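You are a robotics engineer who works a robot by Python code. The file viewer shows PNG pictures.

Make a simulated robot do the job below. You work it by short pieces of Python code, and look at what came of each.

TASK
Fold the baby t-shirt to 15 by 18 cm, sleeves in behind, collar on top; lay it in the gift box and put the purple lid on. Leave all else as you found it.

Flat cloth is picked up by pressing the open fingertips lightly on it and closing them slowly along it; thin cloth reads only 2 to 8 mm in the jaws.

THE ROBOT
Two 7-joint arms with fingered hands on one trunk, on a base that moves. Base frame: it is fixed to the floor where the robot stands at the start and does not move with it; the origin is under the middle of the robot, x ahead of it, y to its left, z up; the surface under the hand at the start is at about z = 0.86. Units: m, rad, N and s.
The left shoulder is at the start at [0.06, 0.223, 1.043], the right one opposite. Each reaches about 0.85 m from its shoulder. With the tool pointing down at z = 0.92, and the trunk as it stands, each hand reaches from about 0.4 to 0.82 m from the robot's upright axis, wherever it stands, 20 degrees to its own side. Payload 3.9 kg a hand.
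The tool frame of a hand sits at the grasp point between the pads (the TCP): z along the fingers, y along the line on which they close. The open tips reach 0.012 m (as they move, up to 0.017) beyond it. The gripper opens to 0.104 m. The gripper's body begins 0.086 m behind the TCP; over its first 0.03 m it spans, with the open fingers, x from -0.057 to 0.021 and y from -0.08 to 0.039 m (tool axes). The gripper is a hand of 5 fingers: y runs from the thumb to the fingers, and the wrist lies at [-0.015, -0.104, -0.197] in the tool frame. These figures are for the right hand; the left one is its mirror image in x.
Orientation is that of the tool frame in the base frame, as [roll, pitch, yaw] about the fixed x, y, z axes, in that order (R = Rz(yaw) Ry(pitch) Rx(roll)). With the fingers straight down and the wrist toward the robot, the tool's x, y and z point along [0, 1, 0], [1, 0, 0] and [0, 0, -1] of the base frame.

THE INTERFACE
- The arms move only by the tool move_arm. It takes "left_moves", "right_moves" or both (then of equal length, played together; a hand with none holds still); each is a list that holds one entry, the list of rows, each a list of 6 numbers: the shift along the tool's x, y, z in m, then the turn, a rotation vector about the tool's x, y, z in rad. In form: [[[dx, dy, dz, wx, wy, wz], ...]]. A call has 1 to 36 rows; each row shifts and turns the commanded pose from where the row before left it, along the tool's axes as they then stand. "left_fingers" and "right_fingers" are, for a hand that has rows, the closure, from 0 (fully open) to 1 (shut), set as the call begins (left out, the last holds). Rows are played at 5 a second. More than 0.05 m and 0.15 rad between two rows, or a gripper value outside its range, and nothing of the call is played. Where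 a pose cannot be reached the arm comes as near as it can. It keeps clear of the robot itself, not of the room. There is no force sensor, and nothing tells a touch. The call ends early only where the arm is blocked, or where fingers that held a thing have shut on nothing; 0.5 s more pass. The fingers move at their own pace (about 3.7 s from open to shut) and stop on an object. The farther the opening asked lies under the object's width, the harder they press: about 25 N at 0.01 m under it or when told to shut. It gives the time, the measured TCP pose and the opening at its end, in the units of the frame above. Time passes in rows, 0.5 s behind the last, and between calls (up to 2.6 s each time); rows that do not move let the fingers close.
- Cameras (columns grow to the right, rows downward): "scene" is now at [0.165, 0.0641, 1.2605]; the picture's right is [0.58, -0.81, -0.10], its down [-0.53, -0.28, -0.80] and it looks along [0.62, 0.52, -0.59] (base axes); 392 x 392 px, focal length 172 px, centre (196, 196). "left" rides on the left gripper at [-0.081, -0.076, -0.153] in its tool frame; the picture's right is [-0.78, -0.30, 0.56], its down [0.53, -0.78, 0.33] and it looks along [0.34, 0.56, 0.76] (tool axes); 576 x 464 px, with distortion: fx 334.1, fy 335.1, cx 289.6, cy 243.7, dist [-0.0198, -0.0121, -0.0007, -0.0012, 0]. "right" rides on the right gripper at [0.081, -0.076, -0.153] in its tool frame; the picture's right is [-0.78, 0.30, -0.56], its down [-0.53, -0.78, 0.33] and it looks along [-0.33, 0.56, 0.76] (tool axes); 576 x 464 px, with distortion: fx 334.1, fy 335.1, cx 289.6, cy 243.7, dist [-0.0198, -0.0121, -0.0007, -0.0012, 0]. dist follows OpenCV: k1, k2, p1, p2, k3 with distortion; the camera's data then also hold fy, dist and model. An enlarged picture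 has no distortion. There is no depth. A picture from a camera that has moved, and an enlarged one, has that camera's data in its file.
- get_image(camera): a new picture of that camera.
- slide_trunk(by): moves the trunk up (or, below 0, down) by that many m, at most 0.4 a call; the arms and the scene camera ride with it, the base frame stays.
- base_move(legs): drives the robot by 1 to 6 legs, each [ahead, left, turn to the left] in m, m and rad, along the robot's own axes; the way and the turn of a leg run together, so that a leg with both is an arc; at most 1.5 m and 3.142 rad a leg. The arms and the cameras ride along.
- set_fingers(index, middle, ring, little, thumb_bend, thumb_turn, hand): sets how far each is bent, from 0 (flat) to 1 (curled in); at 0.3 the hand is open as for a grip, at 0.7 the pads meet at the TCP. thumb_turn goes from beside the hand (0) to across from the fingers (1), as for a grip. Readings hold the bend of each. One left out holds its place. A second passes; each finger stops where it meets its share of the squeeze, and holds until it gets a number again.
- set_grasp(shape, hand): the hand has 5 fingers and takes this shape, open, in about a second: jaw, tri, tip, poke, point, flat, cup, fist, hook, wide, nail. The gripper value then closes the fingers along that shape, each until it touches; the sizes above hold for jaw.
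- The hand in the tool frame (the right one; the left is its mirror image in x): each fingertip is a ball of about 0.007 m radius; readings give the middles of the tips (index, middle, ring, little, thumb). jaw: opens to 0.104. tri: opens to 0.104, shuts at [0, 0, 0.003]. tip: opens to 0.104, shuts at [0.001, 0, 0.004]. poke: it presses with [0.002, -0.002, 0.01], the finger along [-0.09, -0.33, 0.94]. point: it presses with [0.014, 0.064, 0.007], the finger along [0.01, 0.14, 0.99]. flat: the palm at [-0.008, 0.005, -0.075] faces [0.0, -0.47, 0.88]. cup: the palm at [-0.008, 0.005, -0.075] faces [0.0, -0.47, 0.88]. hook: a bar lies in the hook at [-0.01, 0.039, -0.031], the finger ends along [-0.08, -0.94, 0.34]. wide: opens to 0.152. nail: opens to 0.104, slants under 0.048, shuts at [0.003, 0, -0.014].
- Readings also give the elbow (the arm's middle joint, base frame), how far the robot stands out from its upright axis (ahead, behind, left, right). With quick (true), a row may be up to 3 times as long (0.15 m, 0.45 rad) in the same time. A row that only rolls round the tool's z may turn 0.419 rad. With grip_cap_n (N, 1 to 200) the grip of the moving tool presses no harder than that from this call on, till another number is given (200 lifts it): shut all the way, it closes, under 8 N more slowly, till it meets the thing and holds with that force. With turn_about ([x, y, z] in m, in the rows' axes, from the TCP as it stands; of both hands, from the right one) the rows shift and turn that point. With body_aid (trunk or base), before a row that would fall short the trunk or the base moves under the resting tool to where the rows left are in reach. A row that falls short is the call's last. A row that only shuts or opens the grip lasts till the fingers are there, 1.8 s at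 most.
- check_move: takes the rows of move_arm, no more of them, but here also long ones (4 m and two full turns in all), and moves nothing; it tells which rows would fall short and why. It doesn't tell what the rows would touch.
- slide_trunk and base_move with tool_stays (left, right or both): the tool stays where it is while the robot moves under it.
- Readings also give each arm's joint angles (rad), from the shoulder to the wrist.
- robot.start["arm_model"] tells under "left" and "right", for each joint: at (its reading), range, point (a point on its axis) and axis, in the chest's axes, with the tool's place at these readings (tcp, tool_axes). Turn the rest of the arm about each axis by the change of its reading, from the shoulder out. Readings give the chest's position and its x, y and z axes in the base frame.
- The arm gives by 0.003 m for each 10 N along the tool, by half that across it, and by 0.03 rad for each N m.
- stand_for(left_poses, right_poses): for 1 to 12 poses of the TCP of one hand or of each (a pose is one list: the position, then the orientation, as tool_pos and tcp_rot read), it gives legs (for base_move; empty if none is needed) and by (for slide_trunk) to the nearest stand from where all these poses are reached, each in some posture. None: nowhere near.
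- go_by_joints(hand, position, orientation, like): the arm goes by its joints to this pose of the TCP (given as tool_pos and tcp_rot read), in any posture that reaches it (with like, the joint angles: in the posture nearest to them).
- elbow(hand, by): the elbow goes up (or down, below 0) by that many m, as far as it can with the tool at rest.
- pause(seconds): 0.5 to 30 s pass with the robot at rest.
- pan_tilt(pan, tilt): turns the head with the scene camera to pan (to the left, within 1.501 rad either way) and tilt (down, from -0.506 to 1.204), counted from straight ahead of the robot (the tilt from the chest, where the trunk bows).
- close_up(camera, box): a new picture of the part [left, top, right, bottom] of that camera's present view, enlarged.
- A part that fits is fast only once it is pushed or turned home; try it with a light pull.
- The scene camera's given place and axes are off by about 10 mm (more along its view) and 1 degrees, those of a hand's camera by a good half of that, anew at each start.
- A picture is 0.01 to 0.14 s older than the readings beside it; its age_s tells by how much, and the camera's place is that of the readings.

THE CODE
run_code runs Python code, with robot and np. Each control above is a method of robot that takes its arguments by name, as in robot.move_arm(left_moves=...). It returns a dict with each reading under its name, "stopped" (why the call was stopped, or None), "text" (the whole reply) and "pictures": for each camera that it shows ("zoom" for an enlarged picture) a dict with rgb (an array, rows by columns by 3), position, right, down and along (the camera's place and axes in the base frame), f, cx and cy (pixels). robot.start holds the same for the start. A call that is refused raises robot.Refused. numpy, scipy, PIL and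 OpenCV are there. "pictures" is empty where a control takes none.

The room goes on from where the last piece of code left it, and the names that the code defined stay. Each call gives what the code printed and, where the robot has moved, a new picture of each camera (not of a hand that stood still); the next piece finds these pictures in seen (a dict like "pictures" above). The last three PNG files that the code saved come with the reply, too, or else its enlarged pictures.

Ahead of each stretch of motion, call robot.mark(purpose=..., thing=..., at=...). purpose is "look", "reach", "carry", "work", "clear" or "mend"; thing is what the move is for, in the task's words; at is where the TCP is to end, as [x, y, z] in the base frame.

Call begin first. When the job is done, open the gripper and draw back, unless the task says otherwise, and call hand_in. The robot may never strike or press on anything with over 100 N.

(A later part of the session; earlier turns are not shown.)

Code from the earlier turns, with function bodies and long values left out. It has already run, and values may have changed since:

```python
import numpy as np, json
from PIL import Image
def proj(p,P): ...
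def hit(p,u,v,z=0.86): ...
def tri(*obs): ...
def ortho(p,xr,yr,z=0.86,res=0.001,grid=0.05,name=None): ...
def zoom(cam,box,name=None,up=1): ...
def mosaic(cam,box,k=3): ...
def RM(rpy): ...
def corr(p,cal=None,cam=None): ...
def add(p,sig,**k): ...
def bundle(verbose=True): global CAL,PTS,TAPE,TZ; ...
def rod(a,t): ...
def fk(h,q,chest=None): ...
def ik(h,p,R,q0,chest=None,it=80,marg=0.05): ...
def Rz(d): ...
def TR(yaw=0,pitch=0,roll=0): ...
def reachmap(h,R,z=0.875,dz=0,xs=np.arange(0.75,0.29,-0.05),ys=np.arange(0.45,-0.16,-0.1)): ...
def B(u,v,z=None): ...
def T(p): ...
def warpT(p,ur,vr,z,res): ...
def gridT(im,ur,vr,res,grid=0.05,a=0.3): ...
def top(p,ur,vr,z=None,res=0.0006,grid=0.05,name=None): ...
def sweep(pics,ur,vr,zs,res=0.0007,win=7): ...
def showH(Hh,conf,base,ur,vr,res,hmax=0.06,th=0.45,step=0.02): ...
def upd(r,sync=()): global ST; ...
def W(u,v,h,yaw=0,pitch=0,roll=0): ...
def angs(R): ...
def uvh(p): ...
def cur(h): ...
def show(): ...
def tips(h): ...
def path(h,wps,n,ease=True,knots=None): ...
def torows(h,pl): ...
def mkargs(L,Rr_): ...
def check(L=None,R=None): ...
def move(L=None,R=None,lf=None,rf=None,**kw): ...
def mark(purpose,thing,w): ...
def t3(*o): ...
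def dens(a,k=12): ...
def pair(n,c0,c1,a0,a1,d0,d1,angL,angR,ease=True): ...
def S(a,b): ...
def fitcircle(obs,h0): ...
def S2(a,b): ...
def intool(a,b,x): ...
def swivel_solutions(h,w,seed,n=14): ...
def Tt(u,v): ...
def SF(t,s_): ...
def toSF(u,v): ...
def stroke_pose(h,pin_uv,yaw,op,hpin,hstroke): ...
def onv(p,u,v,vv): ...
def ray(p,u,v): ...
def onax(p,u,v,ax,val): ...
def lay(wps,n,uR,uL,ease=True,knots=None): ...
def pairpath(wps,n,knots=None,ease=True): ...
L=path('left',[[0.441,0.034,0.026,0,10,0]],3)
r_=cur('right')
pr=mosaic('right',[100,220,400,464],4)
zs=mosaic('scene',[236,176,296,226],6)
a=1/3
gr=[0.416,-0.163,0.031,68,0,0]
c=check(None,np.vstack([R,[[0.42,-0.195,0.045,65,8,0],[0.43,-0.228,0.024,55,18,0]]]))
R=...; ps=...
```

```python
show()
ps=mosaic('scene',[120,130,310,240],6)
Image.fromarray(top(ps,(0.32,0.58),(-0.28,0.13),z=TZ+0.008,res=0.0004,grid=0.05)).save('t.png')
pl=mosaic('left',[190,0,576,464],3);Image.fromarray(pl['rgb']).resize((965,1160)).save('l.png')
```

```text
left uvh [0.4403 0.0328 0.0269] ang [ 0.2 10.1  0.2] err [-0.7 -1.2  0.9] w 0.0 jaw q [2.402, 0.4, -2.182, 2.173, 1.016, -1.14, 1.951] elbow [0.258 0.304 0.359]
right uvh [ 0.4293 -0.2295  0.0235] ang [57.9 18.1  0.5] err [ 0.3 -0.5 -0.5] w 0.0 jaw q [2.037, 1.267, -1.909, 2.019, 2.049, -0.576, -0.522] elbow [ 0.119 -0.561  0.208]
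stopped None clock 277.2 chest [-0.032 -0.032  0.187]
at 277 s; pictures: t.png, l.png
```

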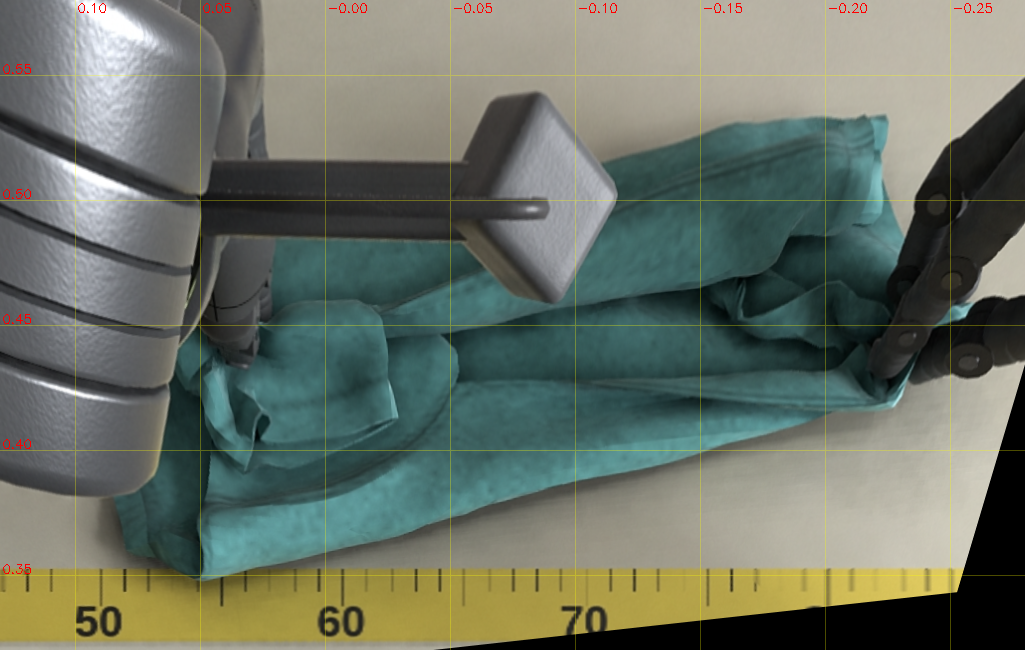

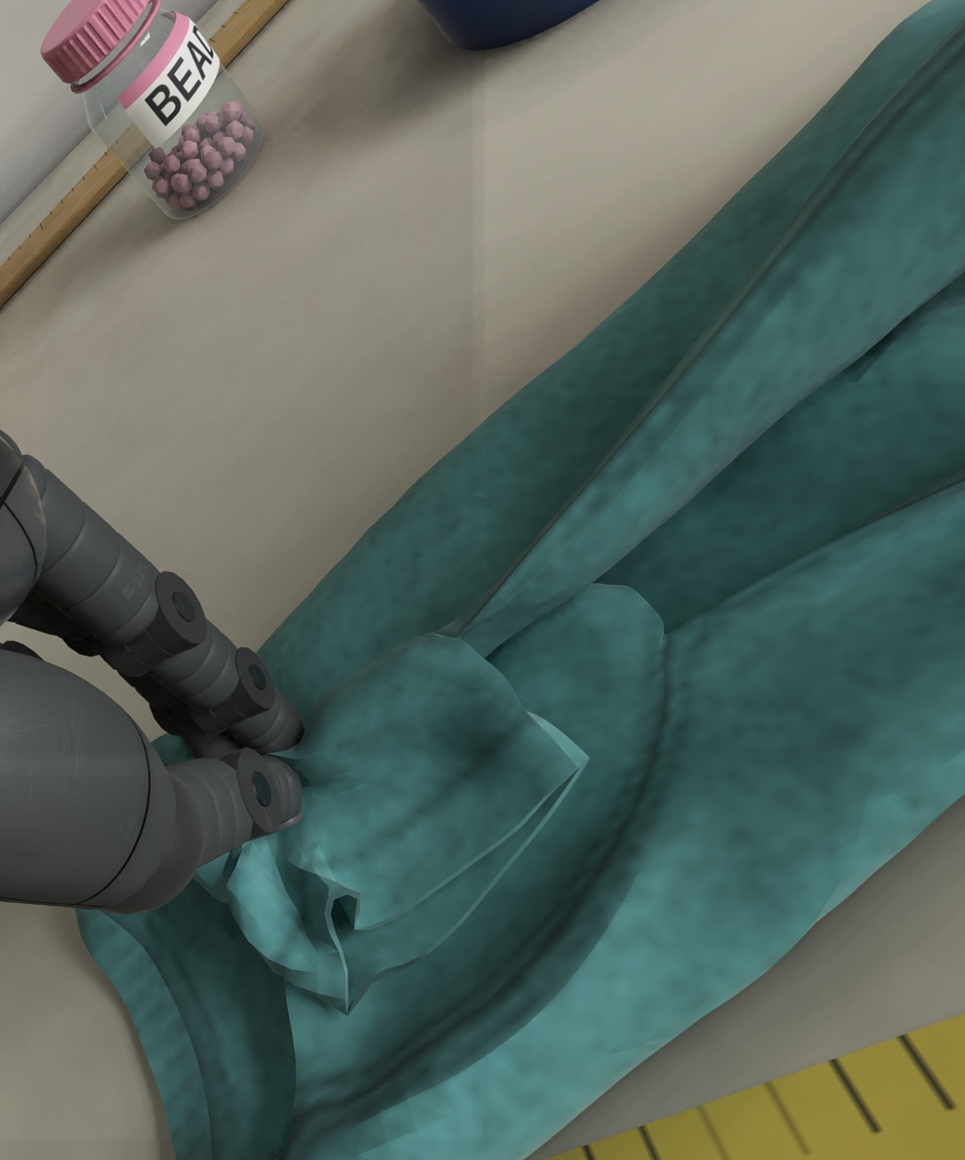

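```python
l,r_=cur('left'),cur('right')
R=np.vstack([np.tile(r_,(3,1)),path('right',[r_+[0,-0.006,0.025,0,-4,0],[0.415,-0.20,0.085,54,8,0],[0.385,-0.07,0.10,45,2,0],[0.365,0.02,0.085,35,0,0]],17,knots=[0,0.14,0.32,0.68,1])])
L=np.vstack([path('left',[[0.465,0.04,0.058,-5,7,0],[0.515,0.052,0.066,-20,3,0],[0.545,0.06,0.045,-35,0,0]],13),np.tile([0.545,0.06,0.045,-35,0,0],(7,1))])
c=check(L,np.vstack([R]))
c2=check(np.vstack([L,L[-2:]]),np.vstack([R,[[0.361,0.03,0.045,30,0,0],[0.359,0.033,0.012,28,0,0]]]))
```

```text
every row is in reach
left fingertips at the last pose, as now bent (base frame): [[0.522, 0.164, 0.904], [0.526, 0.176, 0.904], [0.531, 0.197, 0.908], [0.539, 0.21, 0.921], [0.512, 0.175, 0.904]]
right fingertips at the last pose, as now bent (base frame): [[0.352, 0.105, 0.943], [0.364, 0.092, 0.942], [0.373, 0.075, 0.947], [0.386, 0.067, 0.959], [0.35, 0.091, 0.944]]
every row is in reach
left fingertips at the last pose, as now bent (base frame): [[0.522, 0.164, 0.904], [0.526, 0.176, 0.904], [0.531, 0.197, 0.908], [0.539, 0.21, 0.921], [0.512, 0.175, 0.904]]
right fingertips at the last pose, as now bent (base frame): [[0.345, 0.117, 0.87], [0.355, 0.102, 0.87], [0.362, 0.085, 0.874], [0.374, 0.075, 0.886], [0.341, 0.103, 0.872]]
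at 277 s; pictures: scene
```

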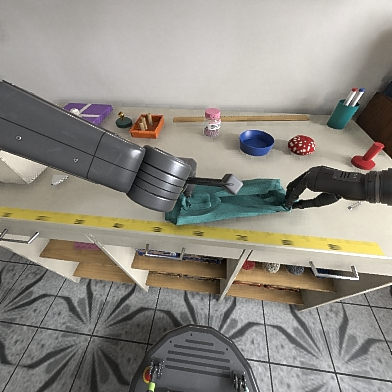

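```python
r_=cur('right')
R=np.vstack([np.tile(r_,(3,1)),path('right',[r_+[0,-0.008,0.022,0,-3,0],[0.455,-0.238,0.075,38,8,0],[0.50,-0.222,0.08,14,2,0]],12,knots=[0,0.22,0.58,1])])
c=check(None,R)
if 'every row is in reach' in c['text']:
    mark('mend','baby t-shirt',R[-1]);r=move(None,R,rf=0.7)
    ps=mosaic('scene',[120,130,310,240],6);Image.fromarray(ps['rgb']).save('s.png')
    pr=mosaic('right',[60,220,360,464],4);Image.fromarray(pr['rgb']).save('r.png')
    zs=mosaic('scene',[240,170,300,220],6);Image.fromarray(zs['rgb']).resize((1080,900),Image.LANCZOS).save('zs.png')
```

```text
every row is in reach
right fingertips at the last pose, as now bent (base frame): [[0.538, -0.104, 0.937], [0.545, -0.121, 0.937], [0.547, -0.14, 0.942], [0.556, -0.152, 0.954], [0.532, -0.116, 0.939]]
left uvh [0.4403 0.0328 0.0268] ang [ 0.2 10.1  0.2] err [-0.7 -1.2  0.8] w 0.0 jaw q [2.398, 0.396, -2.183, 2.173, 1.012, -1.14, 1.953] elbow [0.258 0.304 0.36 ]
right uvh [ 0.5006 -0.2227  0.0796] ang [13.9  2.1  0.4] err [ 0.6 -0.7 -0.4] w 0.0324 jaw q [2.342, 0.873, -2.039, 1.901, 1.424, -0.958, 0.864] elbow [ 0.197 -0.493  0.3  ]
stopped None clock 281.4 chest [-0.032 -0.032  0.188]
at 281 s; pictures: scene, right, s.png, r.png, zs.png
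```

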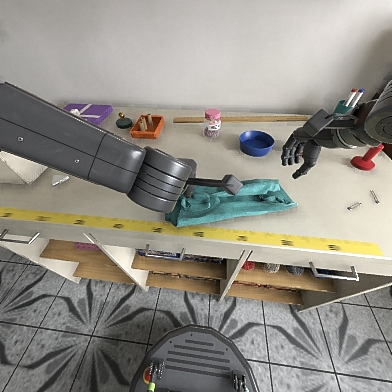

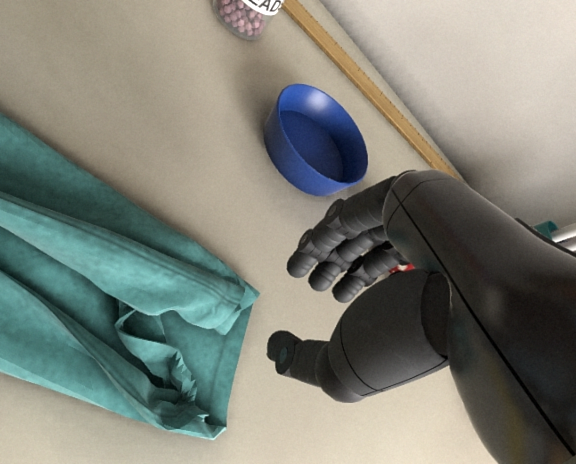

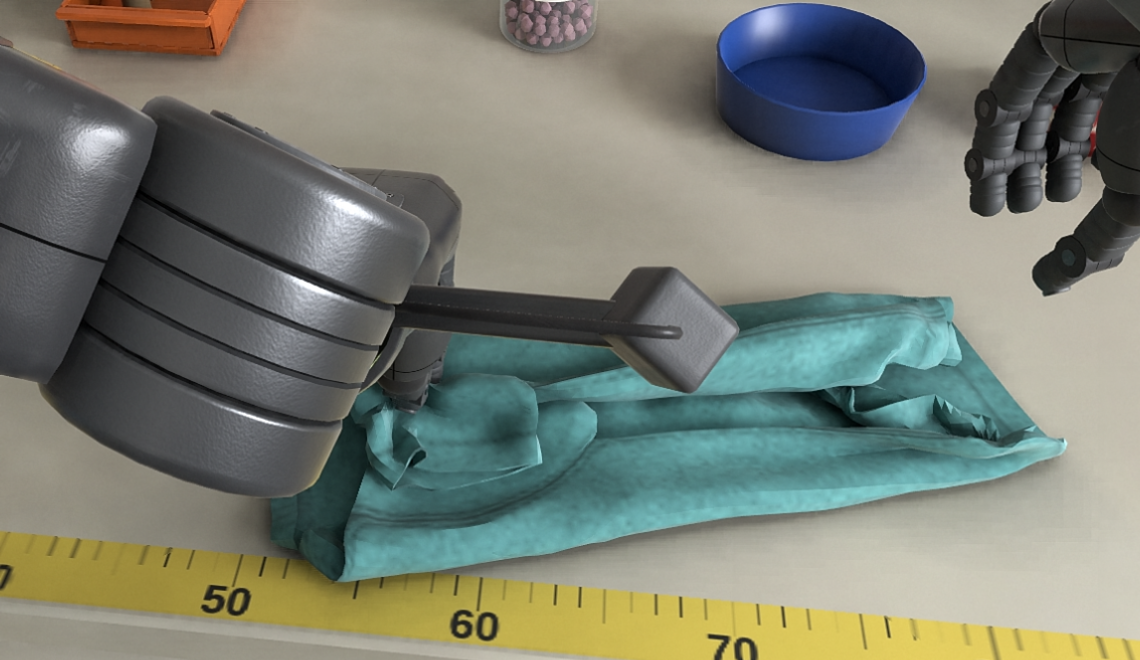

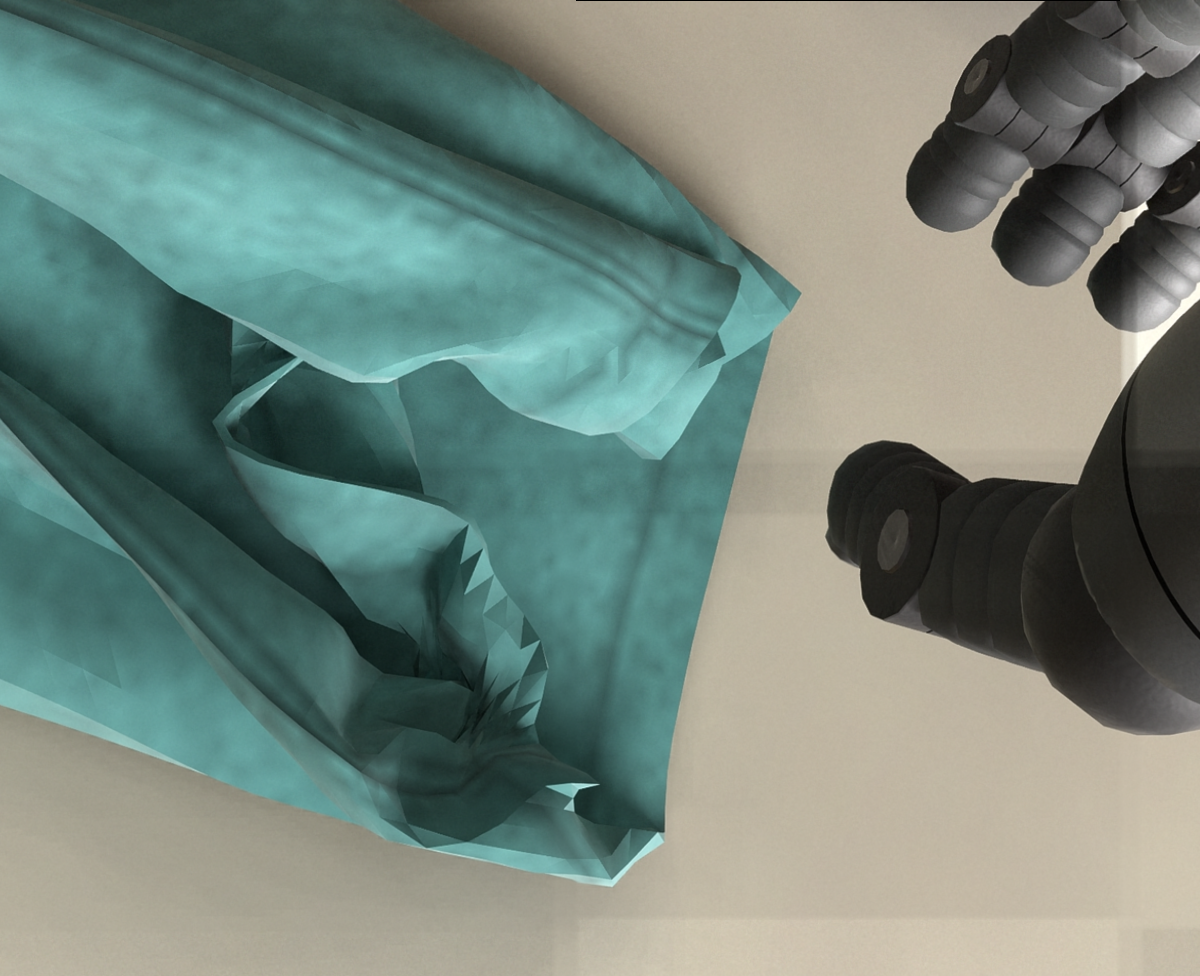

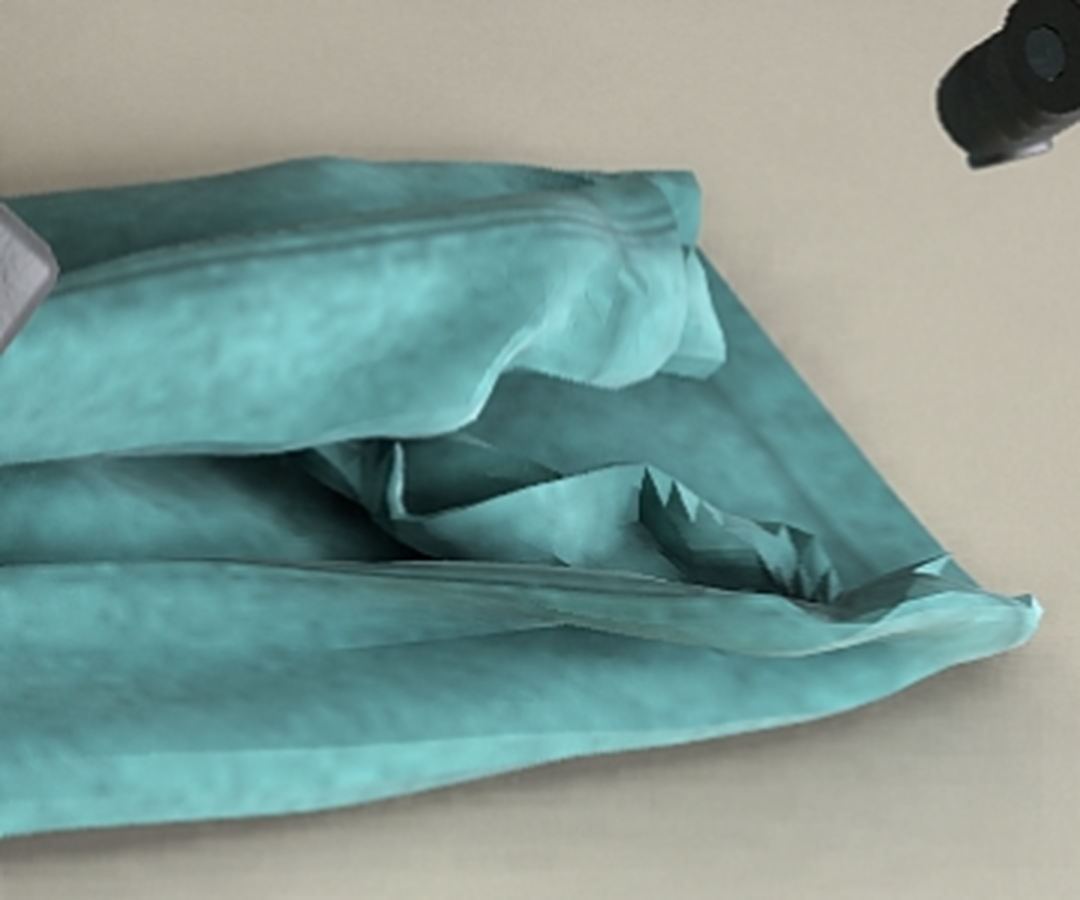

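```python
R=path('right',[[0.45,-0.15,0.10,24,2,0],[0.385,-0.04,0.10,32,1,0],[0.36,0.02,0.075,30,0,0]],14,knots=[0,0.4,0.75,1])
L=np.vstack([path('left',[[0.465,0.04,0.058,-5,7,0],[0.515,0.052,0.066,-20,3,0],[0.545,0.06,0.045,-35,0,0]],11),np.tile([0.545,0.06,0.045,-35,0,0],(3,1))])
c=check(L,R)
if 'every row is in reach' in c['text']:
    mark('mend','baby t-shirt',R[-1]);r=move(L,R,rf=0.68)
    ps=mosaic('scene',[120,130,310,250],6);Image.fromarray(ps['rgb']).save('s.png')
    pr=mosaic('right',[100,200,460,464],3);Image.fromarray(pr['rgb']).save('r.png')
    Image.fromarray(np.hstack([top(p,(0.30,0.56),(-0.08,0.14),z=TZ+0.008,res=0.0004,grid=0.02) for p in (ps,pr)])).save('t.png')
```

```text
every row is in reach
left fingertips at the last pose, as now bent (base frame): [[0.522, 0.164, 0.904], [0.526, 0.177, 0.903], [0.531, 0.197, 0.907], [0.539, 0.21, 0.92], [0.512, 0.175, 0.904]]
right fingertips at the last pose, as now bent (base frame): [[0.362, 0.114, 0.934], [0.373, 0.101, 0.934], [0.384, 0.089, 0.938], [0.396, 0.079, 0.95], [0.331, 0.078, 0.935]]
left uvh [0.5449 0.0607 0.0455] ang [-34.7   0.3  -0. ] err [-0.1  0.7  0.5] w 0.0 jaw q [2.232, 0.56, -2.08, 1.607, 1.714, -0.724, 0.431] elbow [0.265 0.352 0.306]
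right uvh [0.3608 0.0191 0.0758] ang [30.1  0.2  0.3] err [ 0.8 -0.9  0.8] w 0.0335 jaw q [2.388, 0.314, -1.869, 2.091, 1.401, -0.997, 1.384] elbow [ 0.264 -0.337  0.366]
stopped None clock 285.5 chest [-0.031 -0.03   0.187]
at 285 s; pictures: scene, right, left, s.png, r.png, t.png
```

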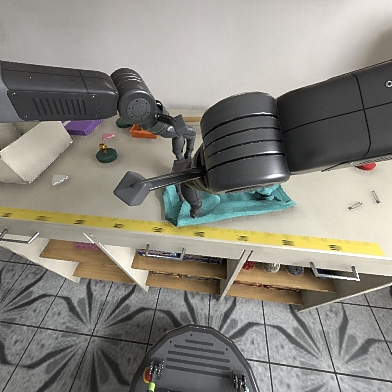

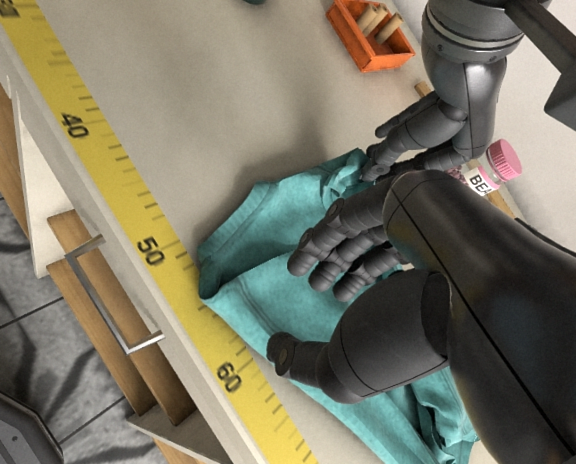

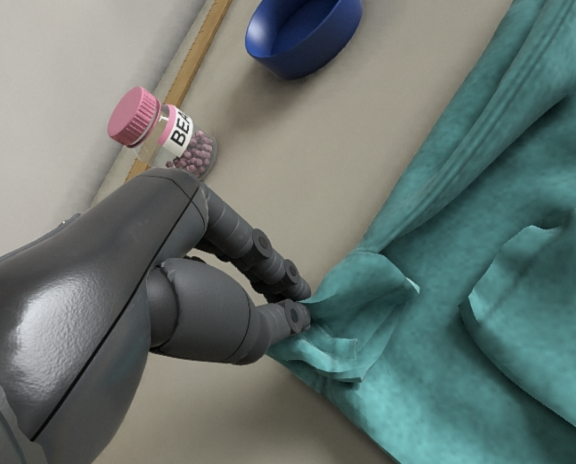

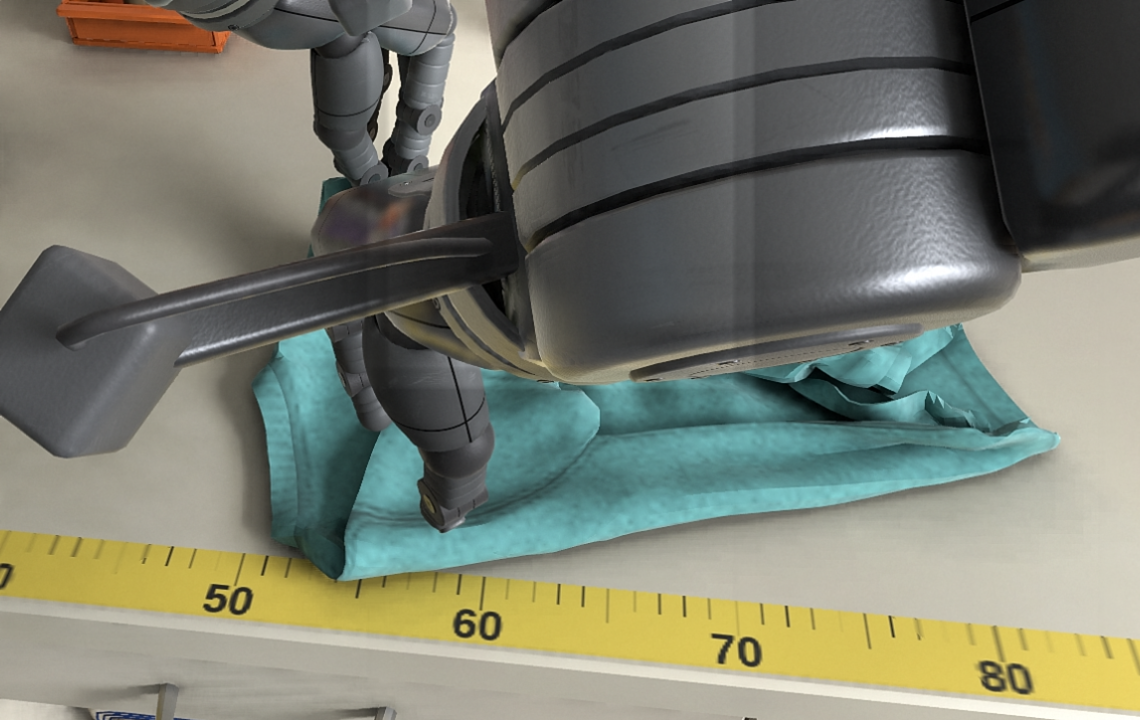

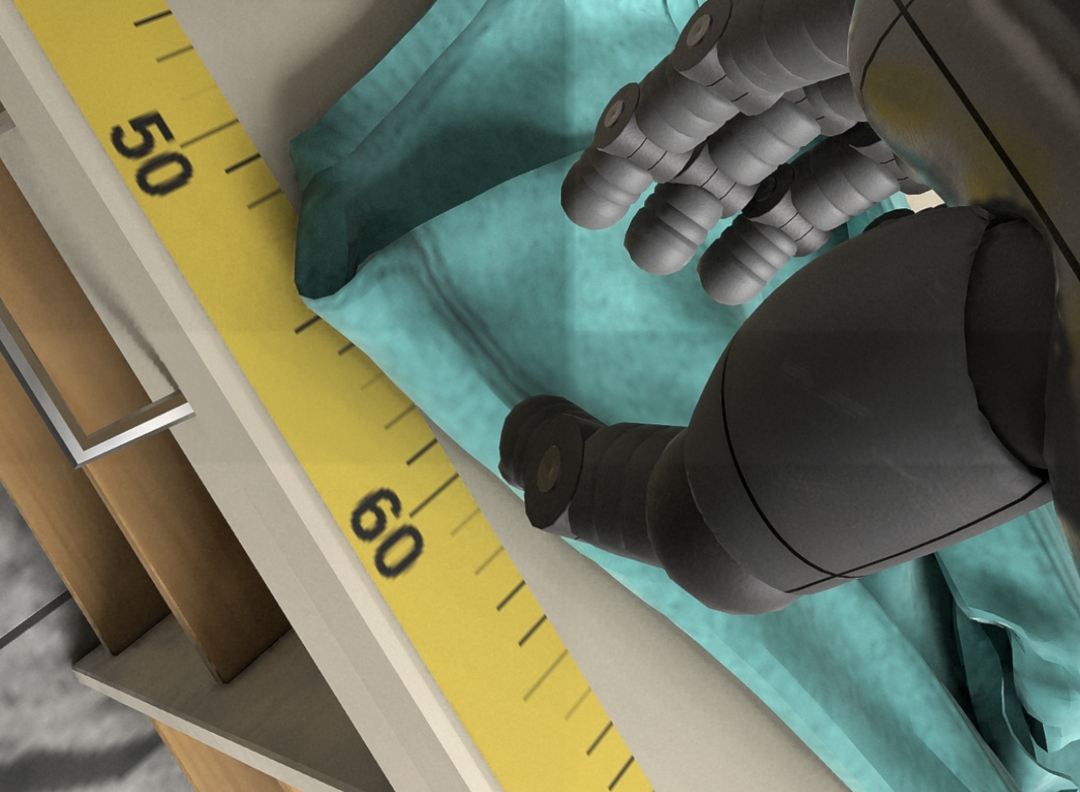

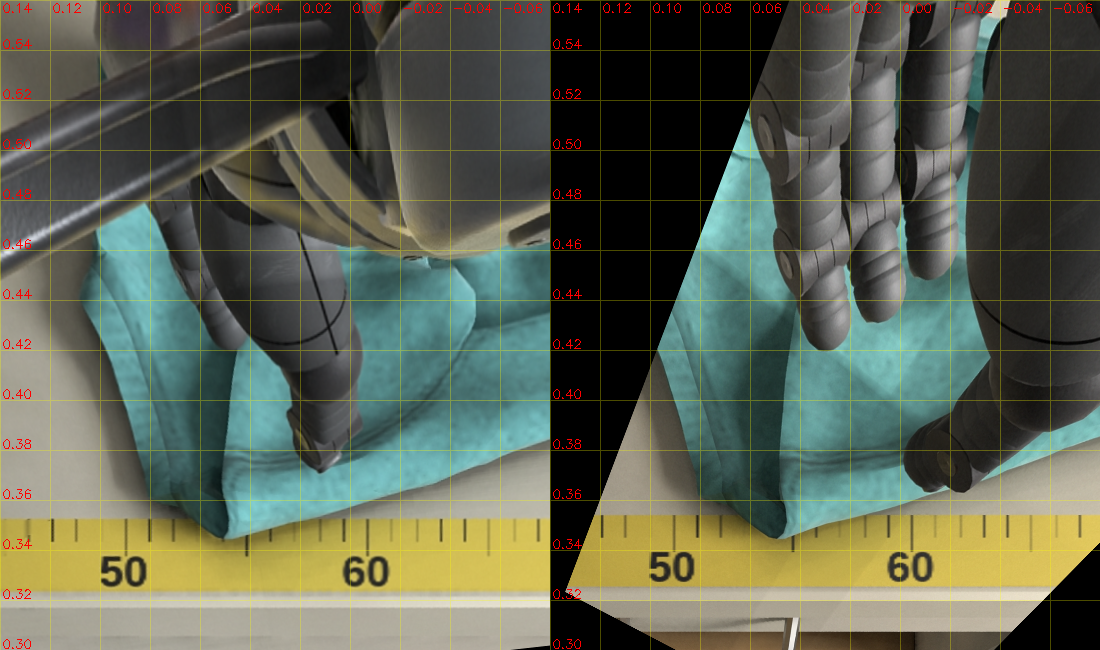

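```python
gr=[0.358,0.033,0.012,26,0,0]
R=path('right',[[0.358,0.031,0.04,27,0,0],gr],6)
mark('mend','baby t-shirt',gr);r=move(None,R)
zr=zoom('right',[180,220,400,397],'zr.png',1.4)
R=np.vstack([np.tile(gr,(7,1)),path('right',[[0.362,0.025,0.062,30,2,0]],5)])
L=np.vstack([np.tile(cur('left'),(7,1)),path('left',[[0.55,0.05,0.064,-37,2,0]],5)])
r=move(L,R,rf=1)
ps=mosaic('scene',[120,130,310,250],6);Image.fromarray(ps['rgb']).save('s.png')
zr=zoom('right',[180,220,400,397],'zr2.png',1.4)
def simrows(L,R):
    c=robot.check_move(**mkargs(L,R));return c['text'].split('\n')[0]
Lh=path('left',[[0.575,-0.02,0.22,-45,14,0],[0.59,-0.09,0.335,-50,25,0]],12);Rh=path('right',[[0.385,-0.035,0.22,42,14,0],[0.395,-0.09,0.335,50,25,0]],12)
print(simrows(Lh,Rh))
L2=np.vstack([Lh,[[0.59,-0.05,0.29,-50,20,0],[0.59,0.05,0.20,-45,12,0],[0.59,0.15,0.09,-40,5,0],[0.59,0.205,0.03,-35,0,0]]]);R2=np.vstack([Rh,[[0.4,-0.05,0.29,50,20,0],[0.4,0.05,0.20,50,12,0],[0.4,0.15,0.09,50,8,0],[0.4,0.205,0.02,50,5,0]]])
print(simrows(L2,R2))
```

```text
left uvh [0.5447 0.0608 0.0457] ang [-34.7   0.3  -0. ] err [-0.3  0.8  0.7] w 0.0 jaw q [2.234, 0.56, -2.08, 1.609, 1.714, -0.724, 0.431] elbow [0.265 0.352 0.306]
right uvh [0.3587 0.0329 0.0127] ang [26.1 -0.   0.2] err [ 0.7 -0.1  0.7] w 0.0338 jaw q [2.285, 0.202, -1.953, 2.103, 1.194, -1.018, 1.632] elbow [ 0.289 -0.301  0.341]
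stopped None clock 287.1 chest [-0.031 -0.03   0.187]
left uvh [0.5493 0.0504 0.0649] ang [-36.9   1.9  -0.2] err [-0.7  0.4  0.9] w 0.0 jaw q [2.229, 0.553, -2.037, 1.578, 1.752, -0.735, 0.367] elbow [0.265 0.349 0.308]
right uvh [0.3629 0.0246 0.0621] ang [29.9  2.1  0.3] err [ 0.9 -0.4  0.1] w 0.0 jaw q [2.368, 0.291, -1.902, 2.112, 1.299, -0.976, 1.47] elbow [ 0.27  -0.33   0.363]
stopped None clock 292.1 chest [-0.031 -0.03   0.188]
every row is in reach
!! big row left_moves 0.1486606874731851 0.16461644065407333
!! big row right_moves 0.14866068747318512 0.1396263401595463
every row is in reach
at 292 s; pictures: scene, right, left, zr.png, s.png, zr2.png
```

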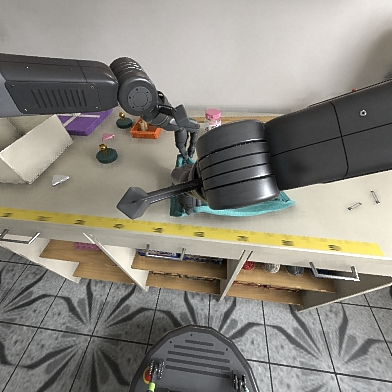

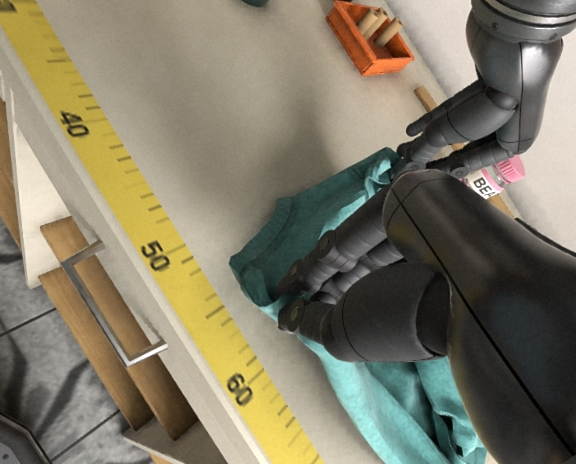

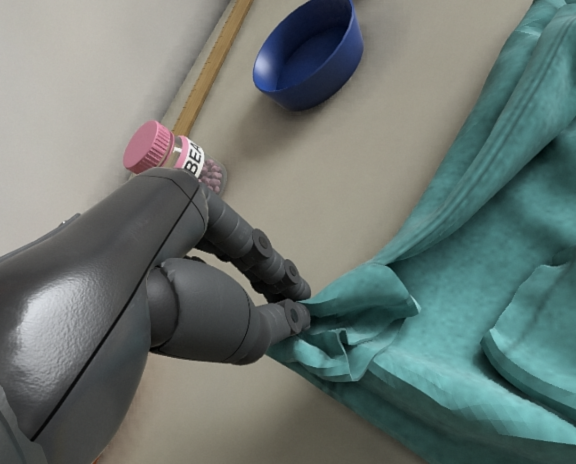

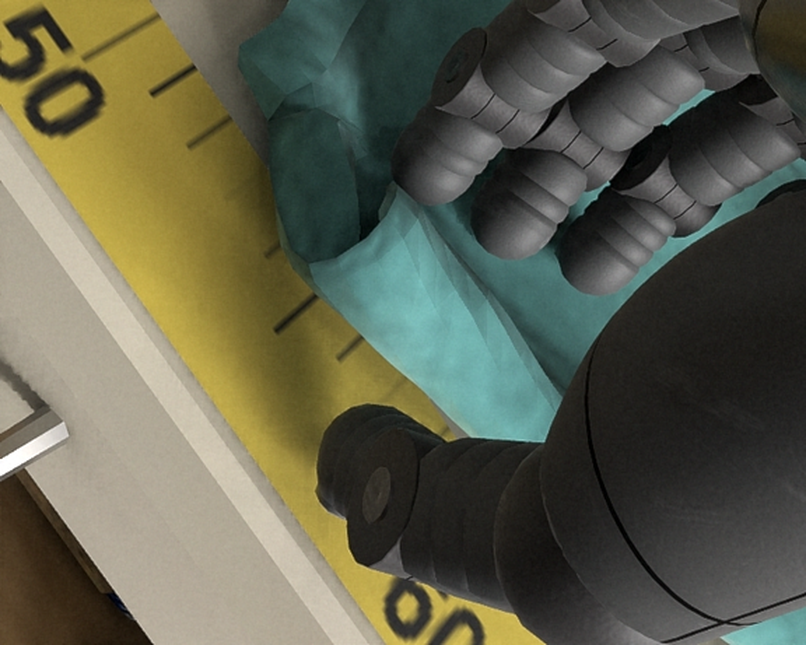

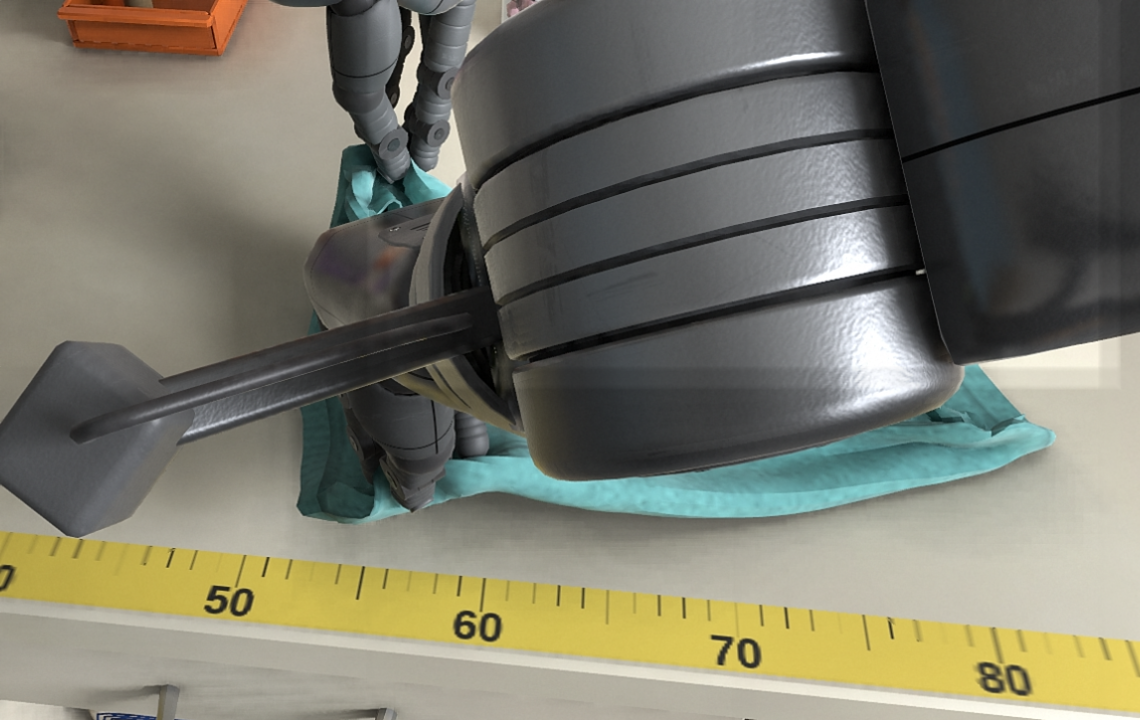

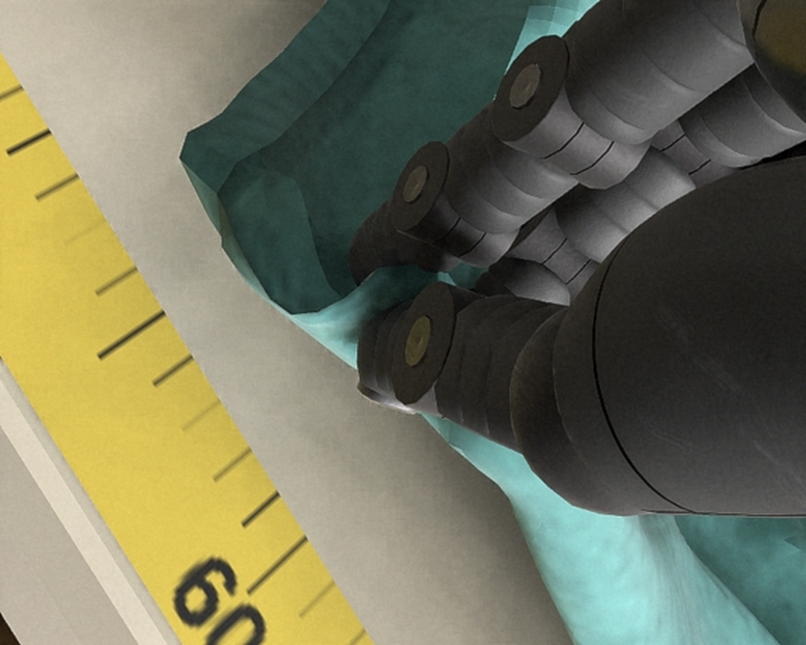

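```python
Lh=path('left',[[0.573,-0.02,0.22,-45,14,0],[0.588,-0.09,0.335,-50,25,0]],12);Rh=path('right',[[0.385,-0.035,0.22,42,14,0],[0.398,-0.09,0.335,50,25,0]],12)
print(np.linalg.norm(Lh[:,:3]-Rh[:,:3],axis=1).round(3))
mark('mend','baby t-shirt',Rh[-1]);r=move(Lh,Rh)
ps=mosaic('scene',[160,0,320,220],4);Image.fromarray(ps['rgb']).save('s.png')
```

```text
[0.19  0.189 0.189 0.189 0.189 0.189 0.189 0.189 0.189 0.19  0.19  0.19 ]
left uvh [ 0.5878 -0.0899  0.3354] ang [-50.1  25.2   0.2] err [-0.2  0.1  0.4] w 0.0 jaw q [2.314, 0.237, -1.611, 0.993, 2.049, -0.855, -0.059] elbow [0.279 0.25  0.354]
right uvh [ 0.399  -0.0902  0.3344] ang [49.8 25.2 -0. ] err [ 1.  -0.2 -0.6] w 0.0 jaw q [2.499, 0.84, -1.522, 1.871, 1.915, -0.932, 0.37] elbow [ 0.177 -0.484  0.342]
stopped None clock 295.7 chest [-0.031 -0.031  0.188]
at 298 s; pictures: scene, right, left, s.png
```

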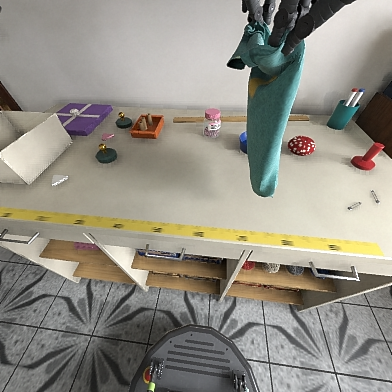

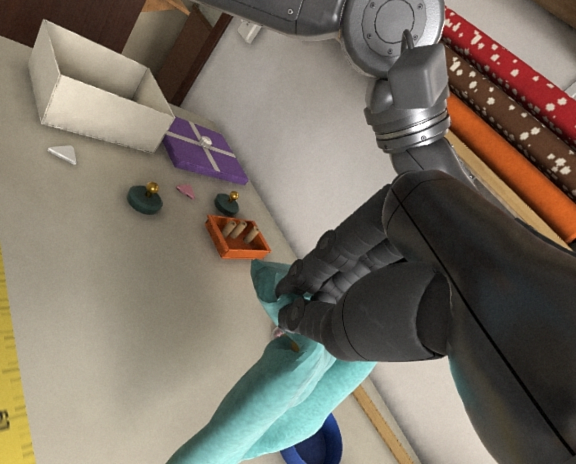

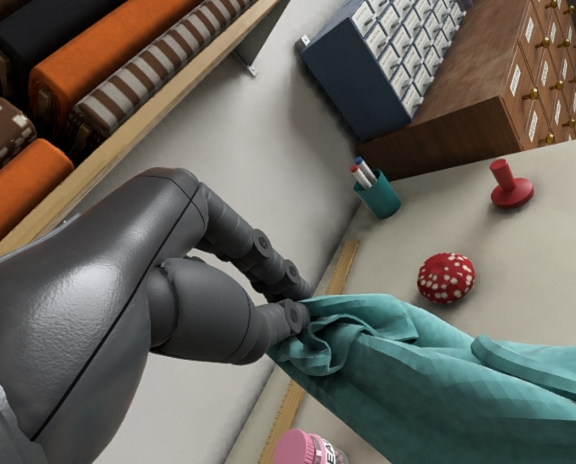

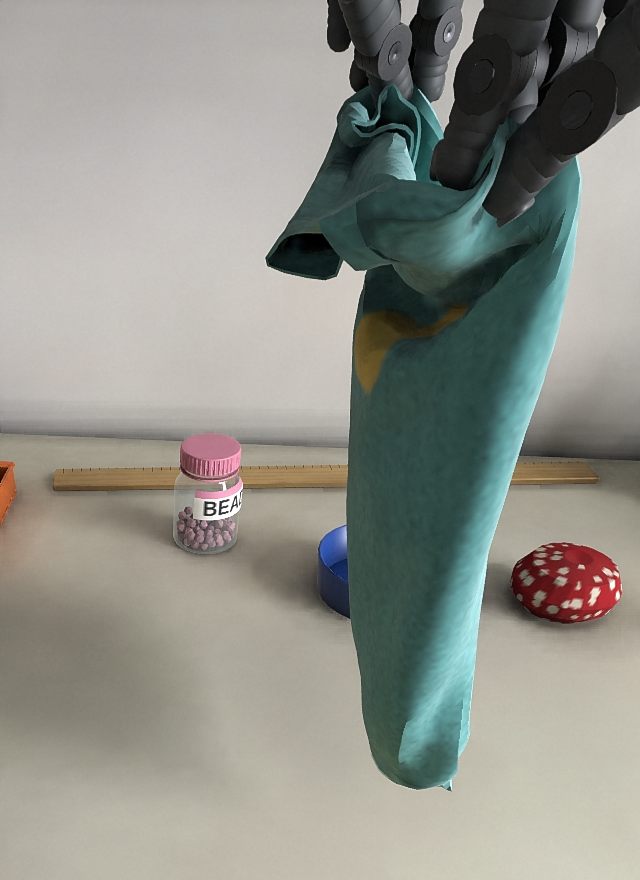

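```python
print([onax(ps,420,790,0,uu) for uu in(0.39,0.41,0.43,0.46)])
zs=zoom('scene',[235,150,295,210],'zs.png',2.3)
pr=mosaic('right',[130,240,420,464],3);Image.fromarray(pr['rgb']).save('r.png')
```

```text
[array([ 0.39  , -0.1387,  0.0863]), array([ 0.41  , -0.1482,  0.0636]), array([ 0.43  , -0.1576,  0.0409]), array([ 0.46  , -0.1718,  0.0069])]
at 298 s; pictures: zs.png, r.png
```

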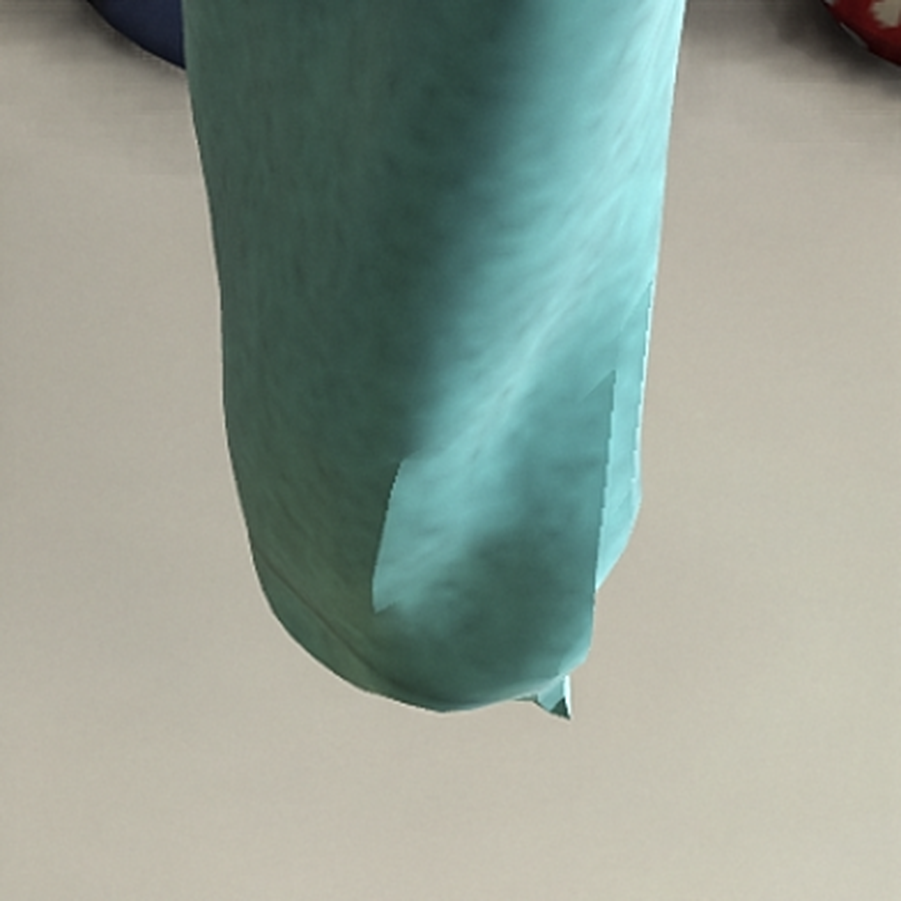

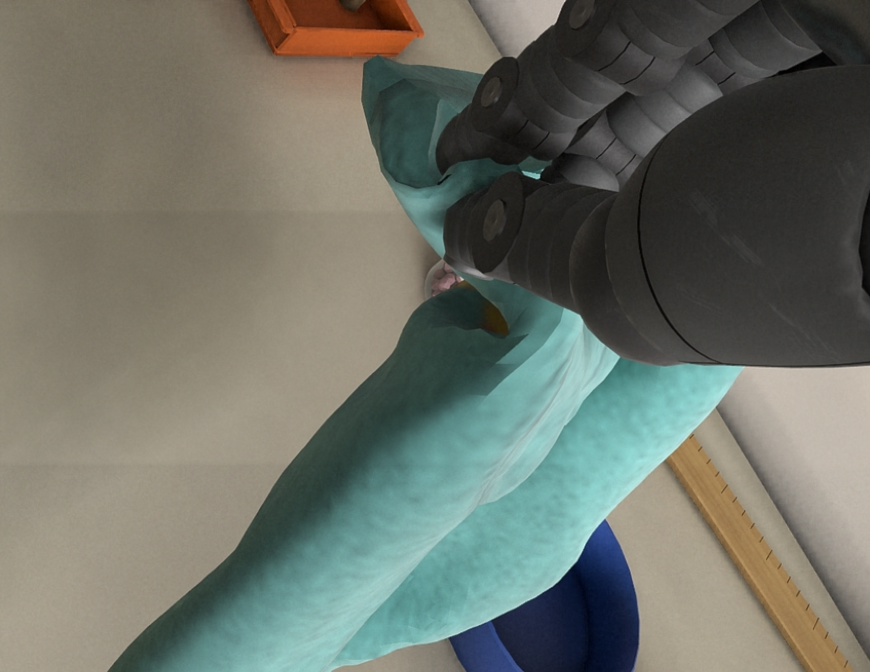

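```python
kn=[0,0.17,0.45,0.78,1]
L=path('left',[[0.59,-0.065,0.28,-48,20,0],[0.592,0.015,0.205,-42,13,0],[0.593,0.125,0.115,-32,6,0],[0.593,0.185,0.06,-25,2,0]],16,knots=kn)
R=path('right',[[0.40,-0.065,0.28,50,20,0],[0.402,0.015,0.205,48,14,0],[0.403,0.125,0.115,46,8,0],[0.403,0.185,0.06,45,4,0]],16,knots=kn)
c=check(L,R)
if 'every row is in reach' in c['text']:
    mark('mend','baby t-shirt',R[-1]);r=move(L,R)
    ps=mosaic('scene',[70,120,270,240],6);Image.fromarray(ps['rgb']).save('s.png')
```

```text
every row is in reach
left fingertips at the last pose, as now bent (base frame): [[0.544, 0.297, 0.92], [0.546, 0.31, 0.919], [0.547, 0.331, 0.923], [0.552, 0.345, 0.936], [0.533, 0.305, 0.92]]
right fingertips at the last pose, as now bent (base frame): [[0.354, 0.274, 0.919], [0.37, 0.26, 0.919], [0.379, 0.25, 0.923], [0.393, 0.241, 0.935], [0.354, 0.258, 0.919]]
left uvh [0.5927 0.1848 0.0614] ang [-25.1   2.    0.2] err [-0.3 -0.2  1.4] w 0.0 jaw q [2.211, 0.742, -2.051, 1.456, 1.763, -0.794, 0.244] elbow [0.238 0.4   0.284]
right uvh [0.4039 0.1851 0.0607] ang [45.2  4.5  0.1] err [0.9 0.1 0.7] w 0.0 jaw q [2.164, -0.075, -1.77, 1.573, 1.361, -0.897, 1.058] elbow [ 0.306 -0.21   0.307]
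stopped None clock 302.6 chest [-0.03  -0.029  0.186]
at 303 s; pictures: scene, right, left, s.png
```

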